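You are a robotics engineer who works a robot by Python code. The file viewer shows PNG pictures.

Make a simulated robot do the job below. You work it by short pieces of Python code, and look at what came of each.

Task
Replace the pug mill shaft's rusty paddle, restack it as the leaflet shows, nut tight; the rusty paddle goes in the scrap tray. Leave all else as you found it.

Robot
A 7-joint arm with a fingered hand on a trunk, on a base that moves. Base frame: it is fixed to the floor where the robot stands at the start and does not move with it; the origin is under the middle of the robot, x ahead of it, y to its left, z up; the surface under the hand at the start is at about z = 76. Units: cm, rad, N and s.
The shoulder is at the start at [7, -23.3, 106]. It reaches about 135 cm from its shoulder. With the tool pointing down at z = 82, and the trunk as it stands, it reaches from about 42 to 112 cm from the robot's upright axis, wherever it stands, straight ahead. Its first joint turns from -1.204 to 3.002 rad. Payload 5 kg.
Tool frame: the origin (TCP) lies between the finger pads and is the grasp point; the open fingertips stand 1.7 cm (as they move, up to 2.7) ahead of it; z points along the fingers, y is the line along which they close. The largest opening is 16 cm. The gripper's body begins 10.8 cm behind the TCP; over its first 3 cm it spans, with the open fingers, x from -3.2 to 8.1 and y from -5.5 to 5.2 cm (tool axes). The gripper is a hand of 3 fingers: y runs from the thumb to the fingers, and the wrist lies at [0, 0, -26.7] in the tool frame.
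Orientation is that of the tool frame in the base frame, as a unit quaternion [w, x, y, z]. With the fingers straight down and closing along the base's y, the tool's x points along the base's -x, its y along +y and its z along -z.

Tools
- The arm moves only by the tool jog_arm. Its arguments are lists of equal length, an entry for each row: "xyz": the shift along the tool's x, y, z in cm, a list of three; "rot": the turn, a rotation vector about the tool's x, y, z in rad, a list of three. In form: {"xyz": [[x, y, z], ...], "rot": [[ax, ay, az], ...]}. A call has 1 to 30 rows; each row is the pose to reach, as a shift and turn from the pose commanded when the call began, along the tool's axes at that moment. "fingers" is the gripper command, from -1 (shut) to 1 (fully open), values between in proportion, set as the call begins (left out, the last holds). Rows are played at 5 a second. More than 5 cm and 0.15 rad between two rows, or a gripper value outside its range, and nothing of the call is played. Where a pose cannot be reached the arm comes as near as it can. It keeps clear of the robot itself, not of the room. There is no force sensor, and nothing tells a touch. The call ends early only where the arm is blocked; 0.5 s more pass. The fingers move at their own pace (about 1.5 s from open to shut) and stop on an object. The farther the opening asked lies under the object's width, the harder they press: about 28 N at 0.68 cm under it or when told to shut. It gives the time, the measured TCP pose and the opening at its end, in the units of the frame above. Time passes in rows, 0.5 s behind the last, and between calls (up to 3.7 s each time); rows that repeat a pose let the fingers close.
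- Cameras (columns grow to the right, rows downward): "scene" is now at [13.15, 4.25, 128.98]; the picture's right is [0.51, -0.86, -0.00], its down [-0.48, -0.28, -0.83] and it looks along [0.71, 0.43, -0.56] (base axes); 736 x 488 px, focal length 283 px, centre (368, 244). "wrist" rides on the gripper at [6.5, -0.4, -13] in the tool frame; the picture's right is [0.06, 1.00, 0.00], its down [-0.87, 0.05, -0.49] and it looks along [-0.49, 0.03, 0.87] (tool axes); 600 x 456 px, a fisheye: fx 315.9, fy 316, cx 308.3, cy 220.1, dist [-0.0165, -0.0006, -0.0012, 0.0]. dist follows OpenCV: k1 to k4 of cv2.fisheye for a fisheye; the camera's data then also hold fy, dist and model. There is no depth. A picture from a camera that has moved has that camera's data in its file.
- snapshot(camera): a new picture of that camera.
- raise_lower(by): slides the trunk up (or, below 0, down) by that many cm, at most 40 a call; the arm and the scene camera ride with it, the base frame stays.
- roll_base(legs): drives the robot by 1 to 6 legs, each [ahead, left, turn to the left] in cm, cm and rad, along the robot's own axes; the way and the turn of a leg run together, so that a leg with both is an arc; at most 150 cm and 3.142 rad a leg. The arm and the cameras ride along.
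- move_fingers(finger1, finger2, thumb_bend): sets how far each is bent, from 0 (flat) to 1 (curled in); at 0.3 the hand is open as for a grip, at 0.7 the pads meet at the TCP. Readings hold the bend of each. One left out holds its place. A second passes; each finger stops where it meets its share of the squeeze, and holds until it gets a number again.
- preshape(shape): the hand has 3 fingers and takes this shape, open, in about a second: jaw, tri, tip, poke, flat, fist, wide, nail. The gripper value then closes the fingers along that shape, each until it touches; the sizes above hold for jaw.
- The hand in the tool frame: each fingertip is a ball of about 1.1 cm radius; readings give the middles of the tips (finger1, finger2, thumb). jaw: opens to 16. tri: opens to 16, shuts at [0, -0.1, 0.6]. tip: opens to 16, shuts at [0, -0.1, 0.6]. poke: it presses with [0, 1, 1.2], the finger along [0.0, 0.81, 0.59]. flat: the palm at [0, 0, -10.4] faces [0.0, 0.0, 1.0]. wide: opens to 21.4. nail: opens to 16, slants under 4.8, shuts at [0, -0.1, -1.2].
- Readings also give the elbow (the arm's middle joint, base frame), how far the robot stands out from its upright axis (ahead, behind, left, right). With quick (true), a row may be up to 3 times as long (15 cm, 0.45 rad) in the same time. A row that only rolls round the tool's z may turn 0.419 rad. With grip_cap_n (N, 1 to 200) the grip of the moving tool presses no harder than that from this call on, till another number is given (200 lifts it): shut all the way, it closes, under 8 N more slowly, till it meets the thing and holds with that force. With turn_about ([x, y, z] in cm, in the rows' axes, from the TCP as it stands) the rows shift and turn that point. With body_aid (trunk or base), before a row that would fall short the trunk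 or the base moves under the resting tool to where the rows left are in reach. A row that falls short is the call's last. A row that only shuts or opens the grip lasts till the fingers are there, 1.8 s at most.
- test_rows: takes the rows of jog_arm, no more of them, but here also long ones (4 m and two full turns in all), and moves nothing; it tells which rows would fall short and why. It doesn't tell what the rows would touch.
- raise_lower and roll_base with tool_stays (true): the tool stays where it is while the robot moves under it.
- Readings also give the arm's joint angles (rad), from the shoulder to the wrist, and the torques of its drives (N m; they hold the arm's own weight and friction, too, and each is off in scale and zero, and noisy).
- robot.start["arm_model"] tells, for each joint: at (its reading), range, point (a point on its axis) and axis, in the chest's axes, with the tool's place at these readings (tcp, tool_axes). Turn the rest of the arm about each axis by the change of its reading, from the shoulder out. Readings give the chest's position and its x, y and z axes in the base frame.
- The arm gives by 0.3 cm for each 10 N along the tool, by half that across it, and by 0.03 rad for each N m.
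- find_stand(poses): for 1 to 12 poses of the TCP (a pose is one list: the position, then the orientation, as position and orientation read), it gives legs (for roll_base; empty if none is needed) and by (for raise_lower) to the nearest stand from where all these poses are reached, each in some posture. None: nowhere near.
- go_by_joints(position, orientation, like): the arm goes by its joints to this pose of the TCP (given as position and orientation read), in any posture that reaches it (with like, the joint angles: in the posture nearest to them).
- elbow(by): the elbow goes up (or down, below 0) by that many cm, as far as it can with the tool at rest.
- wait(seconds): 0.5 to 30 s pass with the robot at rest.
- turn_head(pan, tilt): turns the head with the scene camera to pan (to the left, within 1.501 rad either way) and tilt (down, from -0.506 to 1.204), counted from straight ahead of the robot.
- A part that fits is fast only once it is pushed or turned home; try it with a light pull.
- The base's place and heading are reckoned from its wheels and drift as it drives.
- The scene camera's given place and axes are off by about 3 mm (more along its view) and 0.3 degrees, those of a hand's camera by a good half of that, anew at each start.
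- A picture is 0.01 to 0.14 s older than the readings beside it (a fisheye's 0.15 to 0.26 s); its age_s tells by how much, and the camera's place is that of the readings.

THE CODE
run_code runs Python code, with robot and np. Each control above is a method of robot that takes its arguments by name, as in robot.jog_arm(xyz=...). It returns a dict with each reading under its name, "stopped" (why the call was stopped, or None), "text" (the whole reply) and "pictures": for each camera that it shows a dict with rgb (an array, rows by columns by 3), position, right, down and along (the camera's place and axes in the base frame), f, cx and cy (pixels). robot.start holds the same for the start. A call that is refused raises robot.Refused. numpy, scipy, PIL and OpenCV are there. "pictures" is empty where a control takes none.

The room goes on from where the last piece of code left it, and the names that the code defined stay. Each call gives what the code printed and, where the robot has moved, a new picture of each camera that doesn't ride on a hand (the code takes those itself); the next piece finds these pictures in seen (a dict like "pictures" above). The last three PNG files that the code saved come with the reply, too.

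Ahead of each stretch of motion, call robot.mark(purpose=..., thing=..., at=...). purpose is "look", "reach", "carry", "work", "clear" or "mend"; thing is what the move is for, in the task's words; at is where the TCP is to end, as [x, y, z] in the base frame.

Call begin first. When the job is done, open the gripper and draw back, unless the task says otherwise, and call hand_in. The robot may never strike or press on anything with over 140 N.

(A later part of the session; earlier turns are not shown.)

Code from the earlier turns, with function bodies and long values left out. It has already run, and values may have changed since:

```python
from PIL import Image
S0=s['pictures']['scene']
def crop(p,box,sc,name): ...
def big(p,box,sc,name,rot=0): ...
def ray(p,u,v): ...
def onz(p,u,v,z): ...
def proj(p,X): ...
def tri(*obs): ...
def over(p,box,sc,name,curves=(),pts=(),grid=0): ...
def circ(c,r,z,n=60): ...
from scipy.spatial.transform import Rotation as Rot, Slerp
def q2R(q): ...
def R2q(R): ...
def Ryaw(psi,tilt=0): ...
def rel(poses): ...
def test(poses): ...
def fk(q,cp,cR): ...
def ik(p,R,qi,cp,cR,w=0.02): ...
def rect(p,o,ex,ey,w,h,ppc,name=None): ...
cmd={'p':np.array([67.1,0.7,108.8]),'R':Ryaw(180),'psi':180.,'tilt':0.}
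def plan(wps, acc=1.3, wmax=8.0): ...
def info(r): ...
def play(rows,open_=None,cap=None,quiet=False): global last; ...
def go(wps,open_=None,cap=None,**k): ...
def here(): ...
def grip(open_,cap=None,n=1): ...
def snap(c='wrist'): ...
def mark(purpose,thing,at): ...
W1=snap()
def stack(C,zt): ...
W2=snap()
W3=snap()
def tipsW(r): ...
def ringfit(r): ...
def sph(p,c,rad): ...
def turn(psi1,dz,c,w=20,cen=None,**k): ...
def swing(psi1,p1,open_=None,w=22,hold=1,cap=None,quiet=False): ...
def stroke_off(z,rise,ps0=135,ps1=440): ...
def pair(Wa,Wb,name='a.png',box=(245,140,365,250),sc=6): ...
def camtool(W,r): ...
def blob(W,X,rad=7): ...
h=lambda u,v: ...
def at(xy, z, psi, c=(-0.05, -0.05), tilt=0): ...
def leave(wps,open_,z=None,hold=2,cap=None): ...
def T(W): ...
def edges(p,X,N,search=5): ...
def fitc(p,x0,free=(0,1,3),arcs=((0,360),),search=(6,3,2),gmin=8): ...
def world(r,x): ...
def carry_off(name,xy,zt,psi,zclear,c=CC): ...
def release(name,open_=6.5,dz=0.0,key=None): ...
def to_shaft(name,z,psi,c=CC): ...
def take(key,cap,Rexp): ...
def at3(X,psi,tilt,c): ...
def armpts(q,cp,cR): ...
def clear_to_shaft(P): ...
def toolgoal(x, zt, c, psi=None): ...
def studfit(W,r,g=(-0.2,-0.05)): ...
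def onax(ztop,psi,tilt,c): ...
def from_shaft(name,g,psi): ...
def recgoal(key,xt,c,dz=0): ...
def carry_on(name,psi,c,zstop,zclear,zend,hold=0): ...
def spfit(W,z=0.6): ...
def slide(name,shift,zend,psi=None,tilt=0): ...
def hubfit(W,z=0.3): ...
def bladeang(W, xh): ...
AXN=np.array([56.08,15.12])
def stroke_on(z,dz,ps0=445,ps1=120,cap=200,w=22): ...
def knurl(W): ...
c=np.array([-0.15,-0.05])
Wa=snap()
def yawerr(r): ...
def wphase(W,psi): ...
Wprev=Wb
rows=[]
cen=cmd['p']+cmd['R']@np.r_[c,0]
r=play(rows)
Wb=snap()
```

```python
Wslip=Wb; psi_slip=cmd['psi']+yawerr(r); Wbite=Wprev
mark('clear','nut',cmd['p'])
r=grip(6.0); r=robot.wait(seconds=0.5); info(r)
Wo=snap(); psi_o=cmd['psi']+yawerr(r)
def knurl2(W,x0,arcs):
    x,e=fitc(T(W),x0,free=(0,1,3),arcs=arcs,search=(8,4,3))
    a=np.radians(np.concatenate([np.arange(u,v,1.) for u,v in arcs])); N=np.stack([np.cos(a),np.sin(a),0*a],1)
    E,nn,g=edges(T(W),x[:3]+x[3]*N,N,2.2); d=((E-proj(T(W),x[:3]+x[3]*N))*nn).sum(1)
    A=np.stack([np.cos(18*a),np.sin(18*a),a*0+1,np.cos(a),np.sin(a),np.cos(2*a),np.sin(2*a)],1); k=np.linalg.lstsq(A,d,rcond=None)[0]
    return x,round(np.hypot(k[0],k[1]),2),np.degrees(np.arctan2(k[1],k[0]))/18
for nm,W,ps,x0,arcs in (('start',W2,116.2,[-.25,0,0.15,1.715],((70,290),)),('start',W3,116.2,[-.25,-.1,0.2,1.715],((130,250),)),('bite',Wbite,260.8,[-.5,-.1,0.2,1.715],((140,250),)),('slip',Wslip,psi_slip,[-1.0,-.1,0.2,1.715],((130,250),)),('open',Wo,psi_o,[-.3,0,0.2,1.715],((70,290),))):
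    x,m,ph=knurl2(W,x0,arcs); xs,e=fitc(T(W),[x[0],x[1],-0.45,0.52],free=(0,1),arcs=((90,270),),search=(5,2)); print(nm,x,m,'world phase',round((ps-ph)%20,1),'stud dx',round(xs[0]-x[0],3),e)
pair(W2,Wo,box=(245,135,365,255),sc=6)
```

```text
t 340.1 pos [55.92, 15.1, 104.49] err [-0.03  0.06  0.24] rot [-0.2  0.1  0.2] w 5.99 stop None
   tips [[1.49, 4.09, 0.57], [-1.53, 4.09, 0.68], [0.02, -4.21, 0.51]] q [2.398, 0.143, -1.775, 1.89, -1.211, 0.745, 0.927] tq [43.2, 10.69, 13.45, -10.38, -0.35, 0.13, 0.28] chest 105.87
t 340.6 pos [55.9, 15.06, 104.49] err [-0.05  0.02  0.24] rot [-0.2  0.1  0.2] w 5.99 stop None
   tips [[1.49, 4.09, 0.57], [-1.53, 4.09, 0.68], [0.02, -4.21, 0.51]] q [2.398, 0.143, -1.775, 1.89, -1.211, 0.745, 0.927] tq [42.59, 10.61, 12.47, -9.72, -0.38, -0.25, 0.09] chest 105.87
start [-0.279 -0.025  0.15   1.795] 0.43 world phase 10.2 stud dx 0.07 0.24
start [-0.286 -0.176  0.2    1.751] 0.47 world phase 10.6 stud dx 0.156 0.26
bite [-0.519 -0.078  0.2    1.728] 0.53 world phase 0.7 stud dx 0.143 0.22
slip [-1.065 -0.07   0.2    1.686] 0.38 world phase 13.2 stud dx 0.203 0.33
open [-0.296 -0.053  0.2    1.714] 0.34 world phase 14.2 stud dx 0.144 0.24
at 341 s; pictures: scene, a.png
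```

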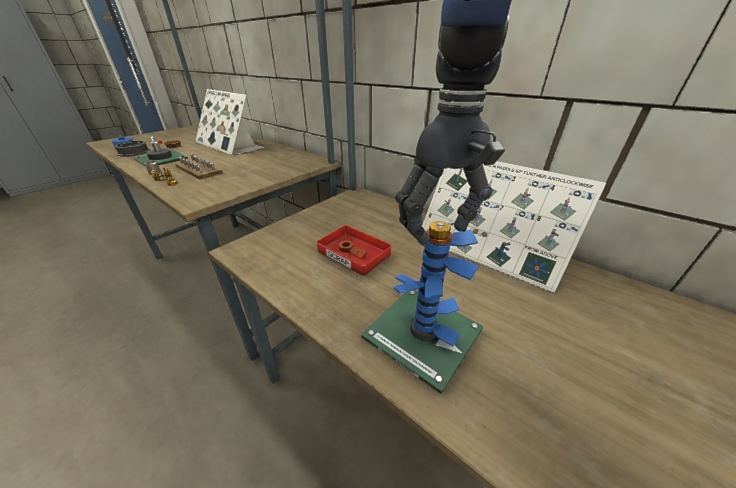

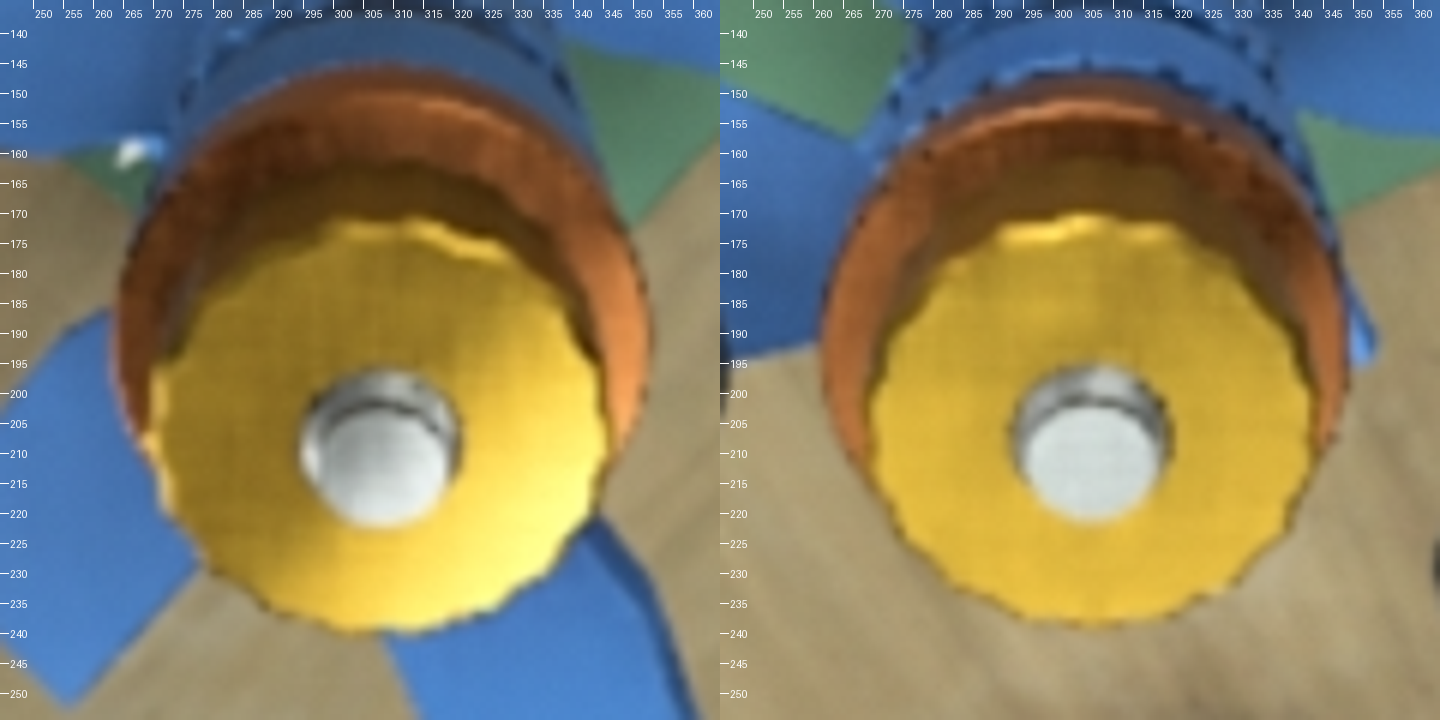

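```python
mark('work','nut',cmd['p'])
r=grip(0,cap=200)
cen=cmd['p']+cmd['R']@np.r_[c,0]
rows=[here()]+[np.r_[cen-Ryaw(ps)@np.r_[c,0],ps,0] for ps in np.linspace(230,208,9)[1:]]
r=play(rows); print('yaw',round(yawerr(r),2),'tq7',r['joint torques'][6]); Wt=snap()
mark('clear','nut',cmd['p'])
r=grip(6.0); Wo2=snap(); psi2=cmd['psi']+yawerr(r)
x,m,ph=knurl2(Wo2,[-.3,0,0.2,1.715],((70,290),)); print(x,m,'world phase',round((psi2-ph)%20,1))
pair(Wt,Wo2,box=(245,135,365,255),sc=6)
```

```text
t 342.3 pos [55.88, 15.07, 104.5] err [-0.07  0.03  0.25] rot [-0.2  0.1  0.2] w 2.82 stop None
   tips [[1.46, 2.03, 0.68], [-1.59, 2.39, 0.6], [-0.04, -2.94, 0.51]] q [2.398, 0.143, -1.775, 1.89, -1.211, 0.747, 0.927] tq [43.07, 10.23, 12.82, -7.78, -0.53, -0.44, 0.38] chest 105.87
t 344.5 pos [55.52, 15.02, 104.56] err [-0.4  -0.07  0.31] rot [0.1 0.6 1. ] w 2.64 stop None
   tips [[1.46, 1.65, 0.55], [-1.47, 2.28, 0.57], [-0.03, -2.62, 0.38]] q [2.407, 0.143, -1.789, 1.894, -1.187, 0.761, 1.302] tq [43.43, 9.87, 12.1, -17.2, 1.01, -4.09, 0.58] chest 105.91
yaw 0.96 tq7 0.58
t 346.0 pos [55.81, 15.11, 104.36] err [-0.11  0.02  0.11] rot [ 0.  -0.1  0.2] w 6.13 stop None
   tips [[1.5, 4.05, 0.59], [-1.49, 4.08, 0.58], [0.01, -4.15, 0.57]] q [2.41, 0.14, -1.789, 1.892, -1.19, 0.75, 1.314] tq [41.11, 11.01, 12.5, -10.53, -0.1, -0.16, 0.17] chest 105.93
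[-0.255 -0.086  0.2    1.715] 0.35 world phase 13.4
at 346 s; pictures: scene, a.png
```

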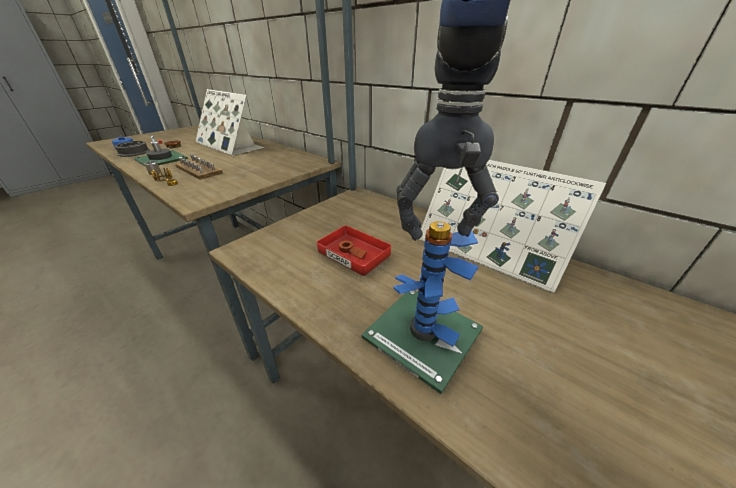

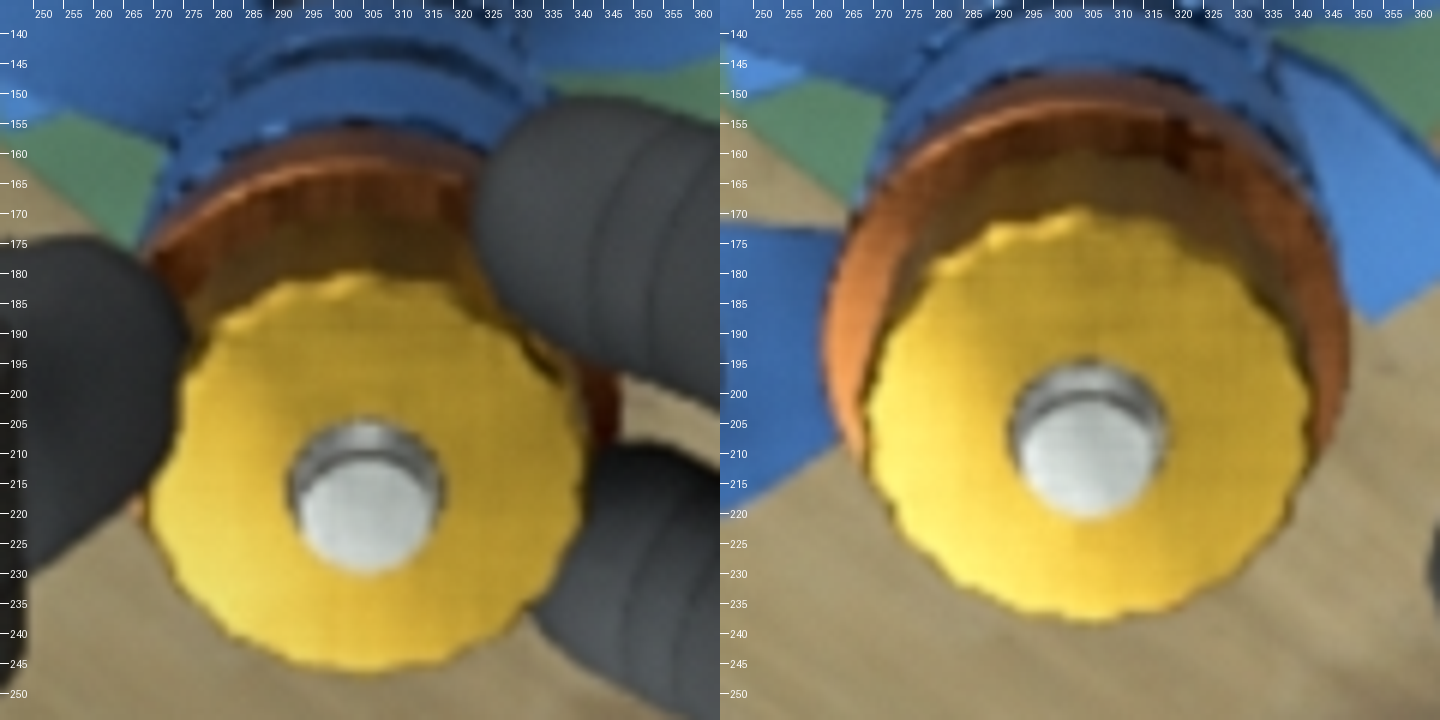

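```python
p=cmd['p'].copy(); mark('clear','nut',[63,2,118])
r=go([([p[0],p[1],114],203,0,4,3),([63,2,118],185,0,0,4)],open_=16)
r=robot.wait(seconds=1.0); info(r)
Sf=snap('scene'); Wf=snap()
a_=over(S0,(380,210,490,360),6,'t.png'); b_=over(Sf,(380,210,490,360),6,'t.png'); im=Image.new('RGB',(a_.width*2,a_.height)); im.paste(a_,(0,0)); im.paste(b_,(a_.width,0))
import os; os.remove('t.png'); im.save('a.png')
big(Wf,(0,0,600,456),2,'b.png'); big(Sf,(305,215,400,285),8,'c.png')
```

```text
t 348.6 pos [62.75, 2.11, 118.19] err [-0.25  0.11  0.19] rot [-0.1 -0.2  0.2] w 16.0 stop None
   tips [[1.53, 9.11, 0.56], [-1.5, 8.98, 0.67], [0.0, -9.11, 0.55]] q [2.656, 0.241, -2.049, 1.731, -1.262, 0.995, 1.297] tq [37.98, 4.88, 9.15, -9.77, -0.27, -0.01, 0.25] chest 105.72
t 349.6 pos [62.73, 2.11, 118.2] err [-0.27  0.11  0.2 ] rot [-0.2 -0.2  0.2] w 16.0 stop None
   tips [[1.53, 9.11, 0.56], [-1.5, 8.98, 0.67], [0.0, -9.11, 0.55]] q [2.656, 0.239, -2.049, 1.733, -1.262, 0.995, 1.295] tq [39.06, 5.12, 10.47, -13.73, -0.34, -0.28, 0.17] chest 105.72
at 350 s; pictures: scene, a.png, b.png, c.png
```

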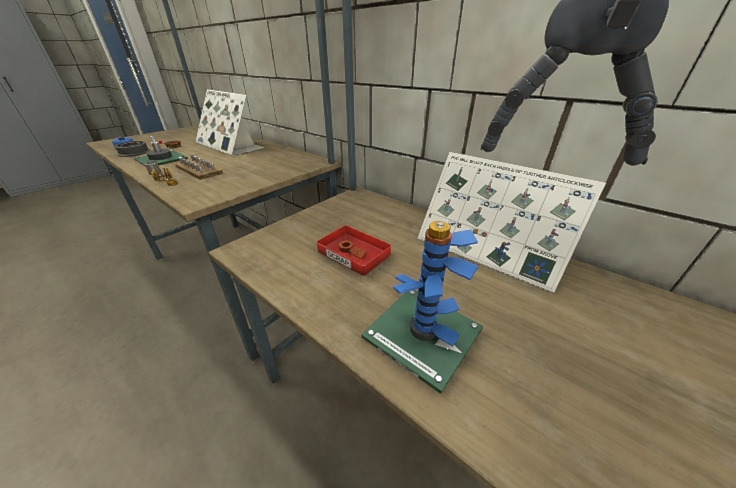

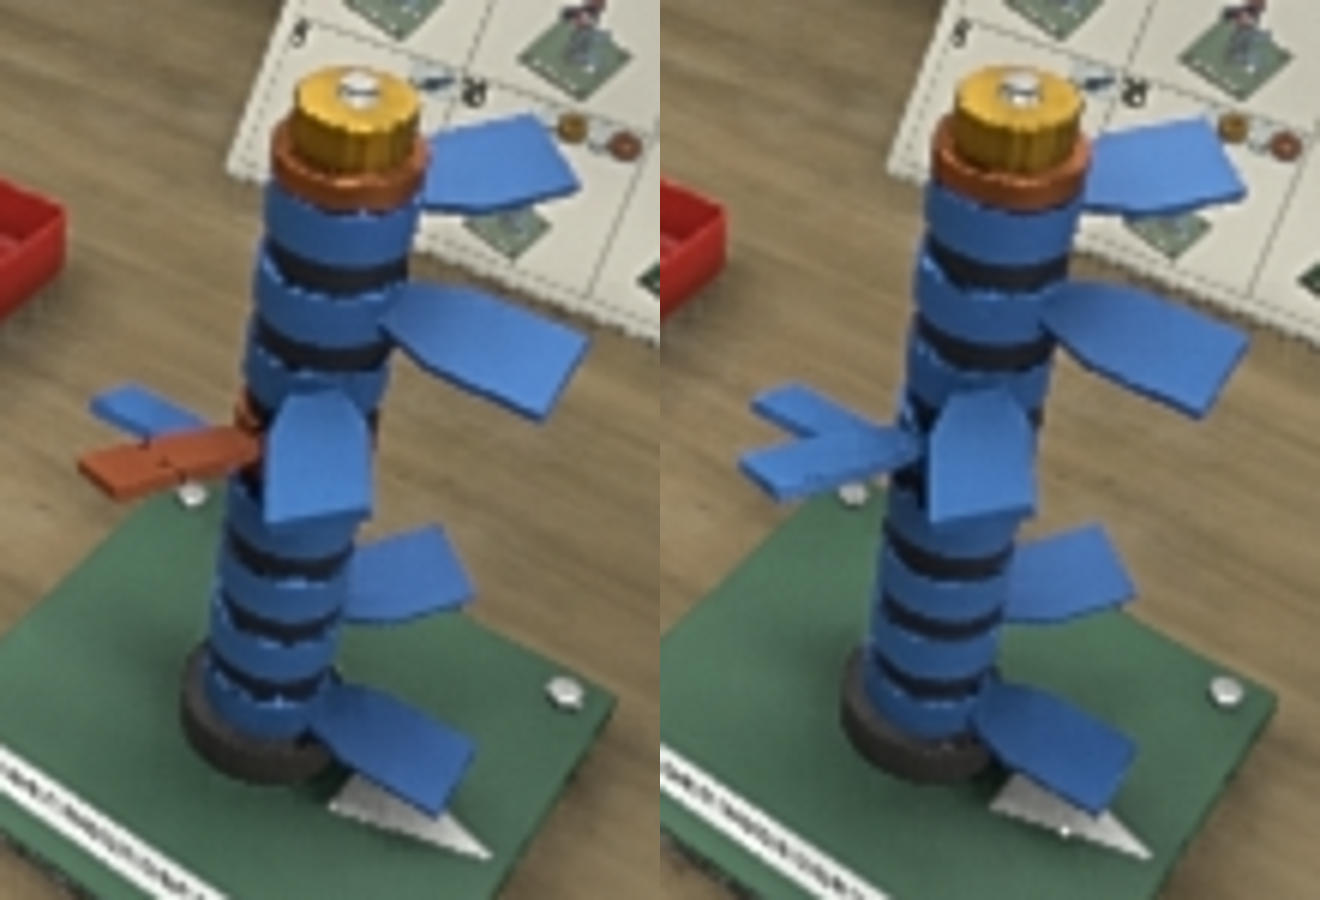

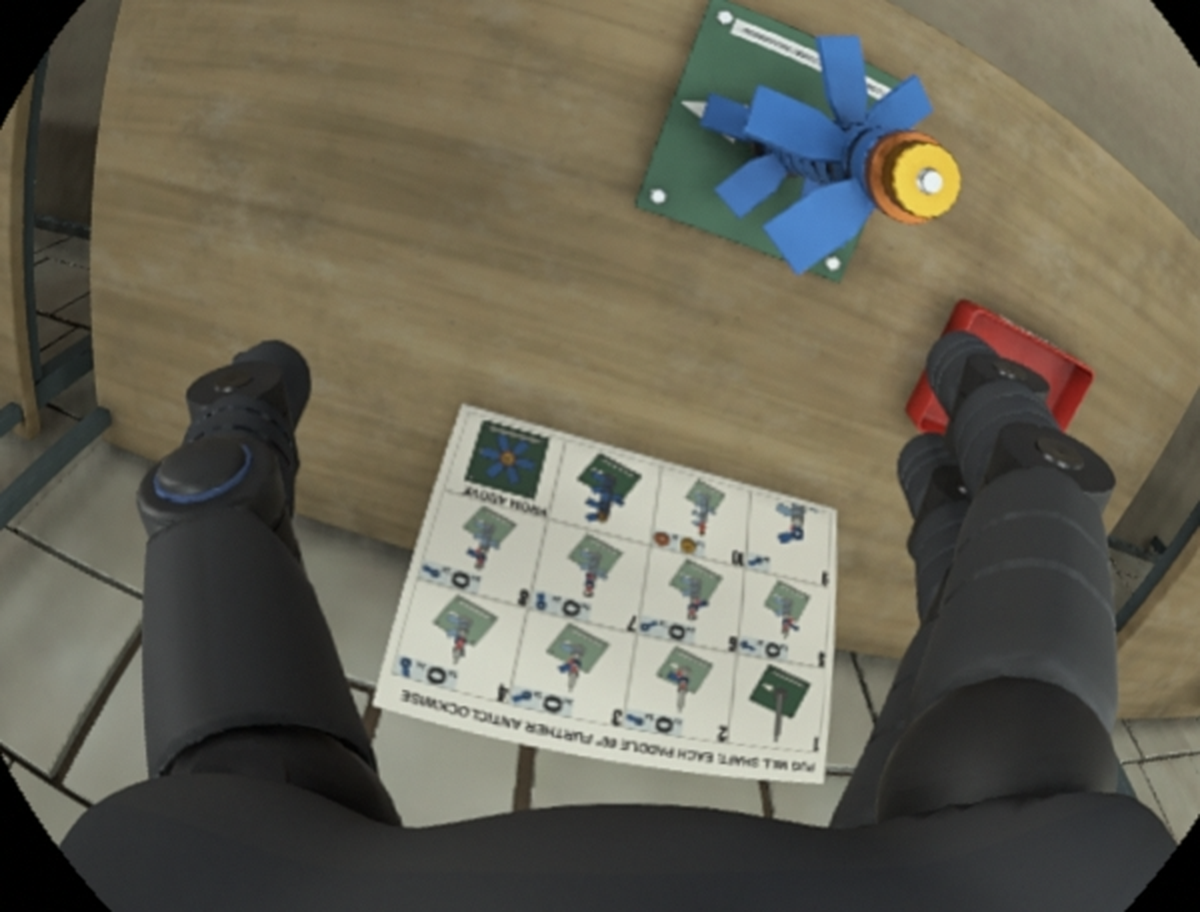

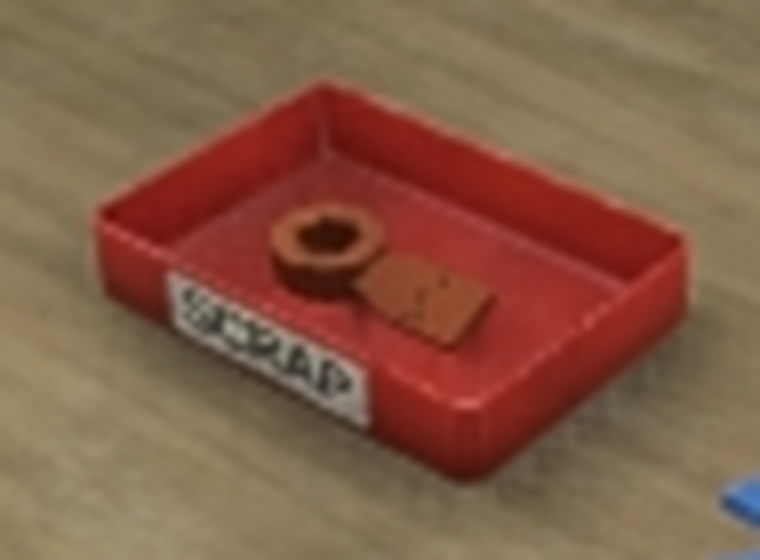

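Request:
hand_in()

```text
Handed in.
```

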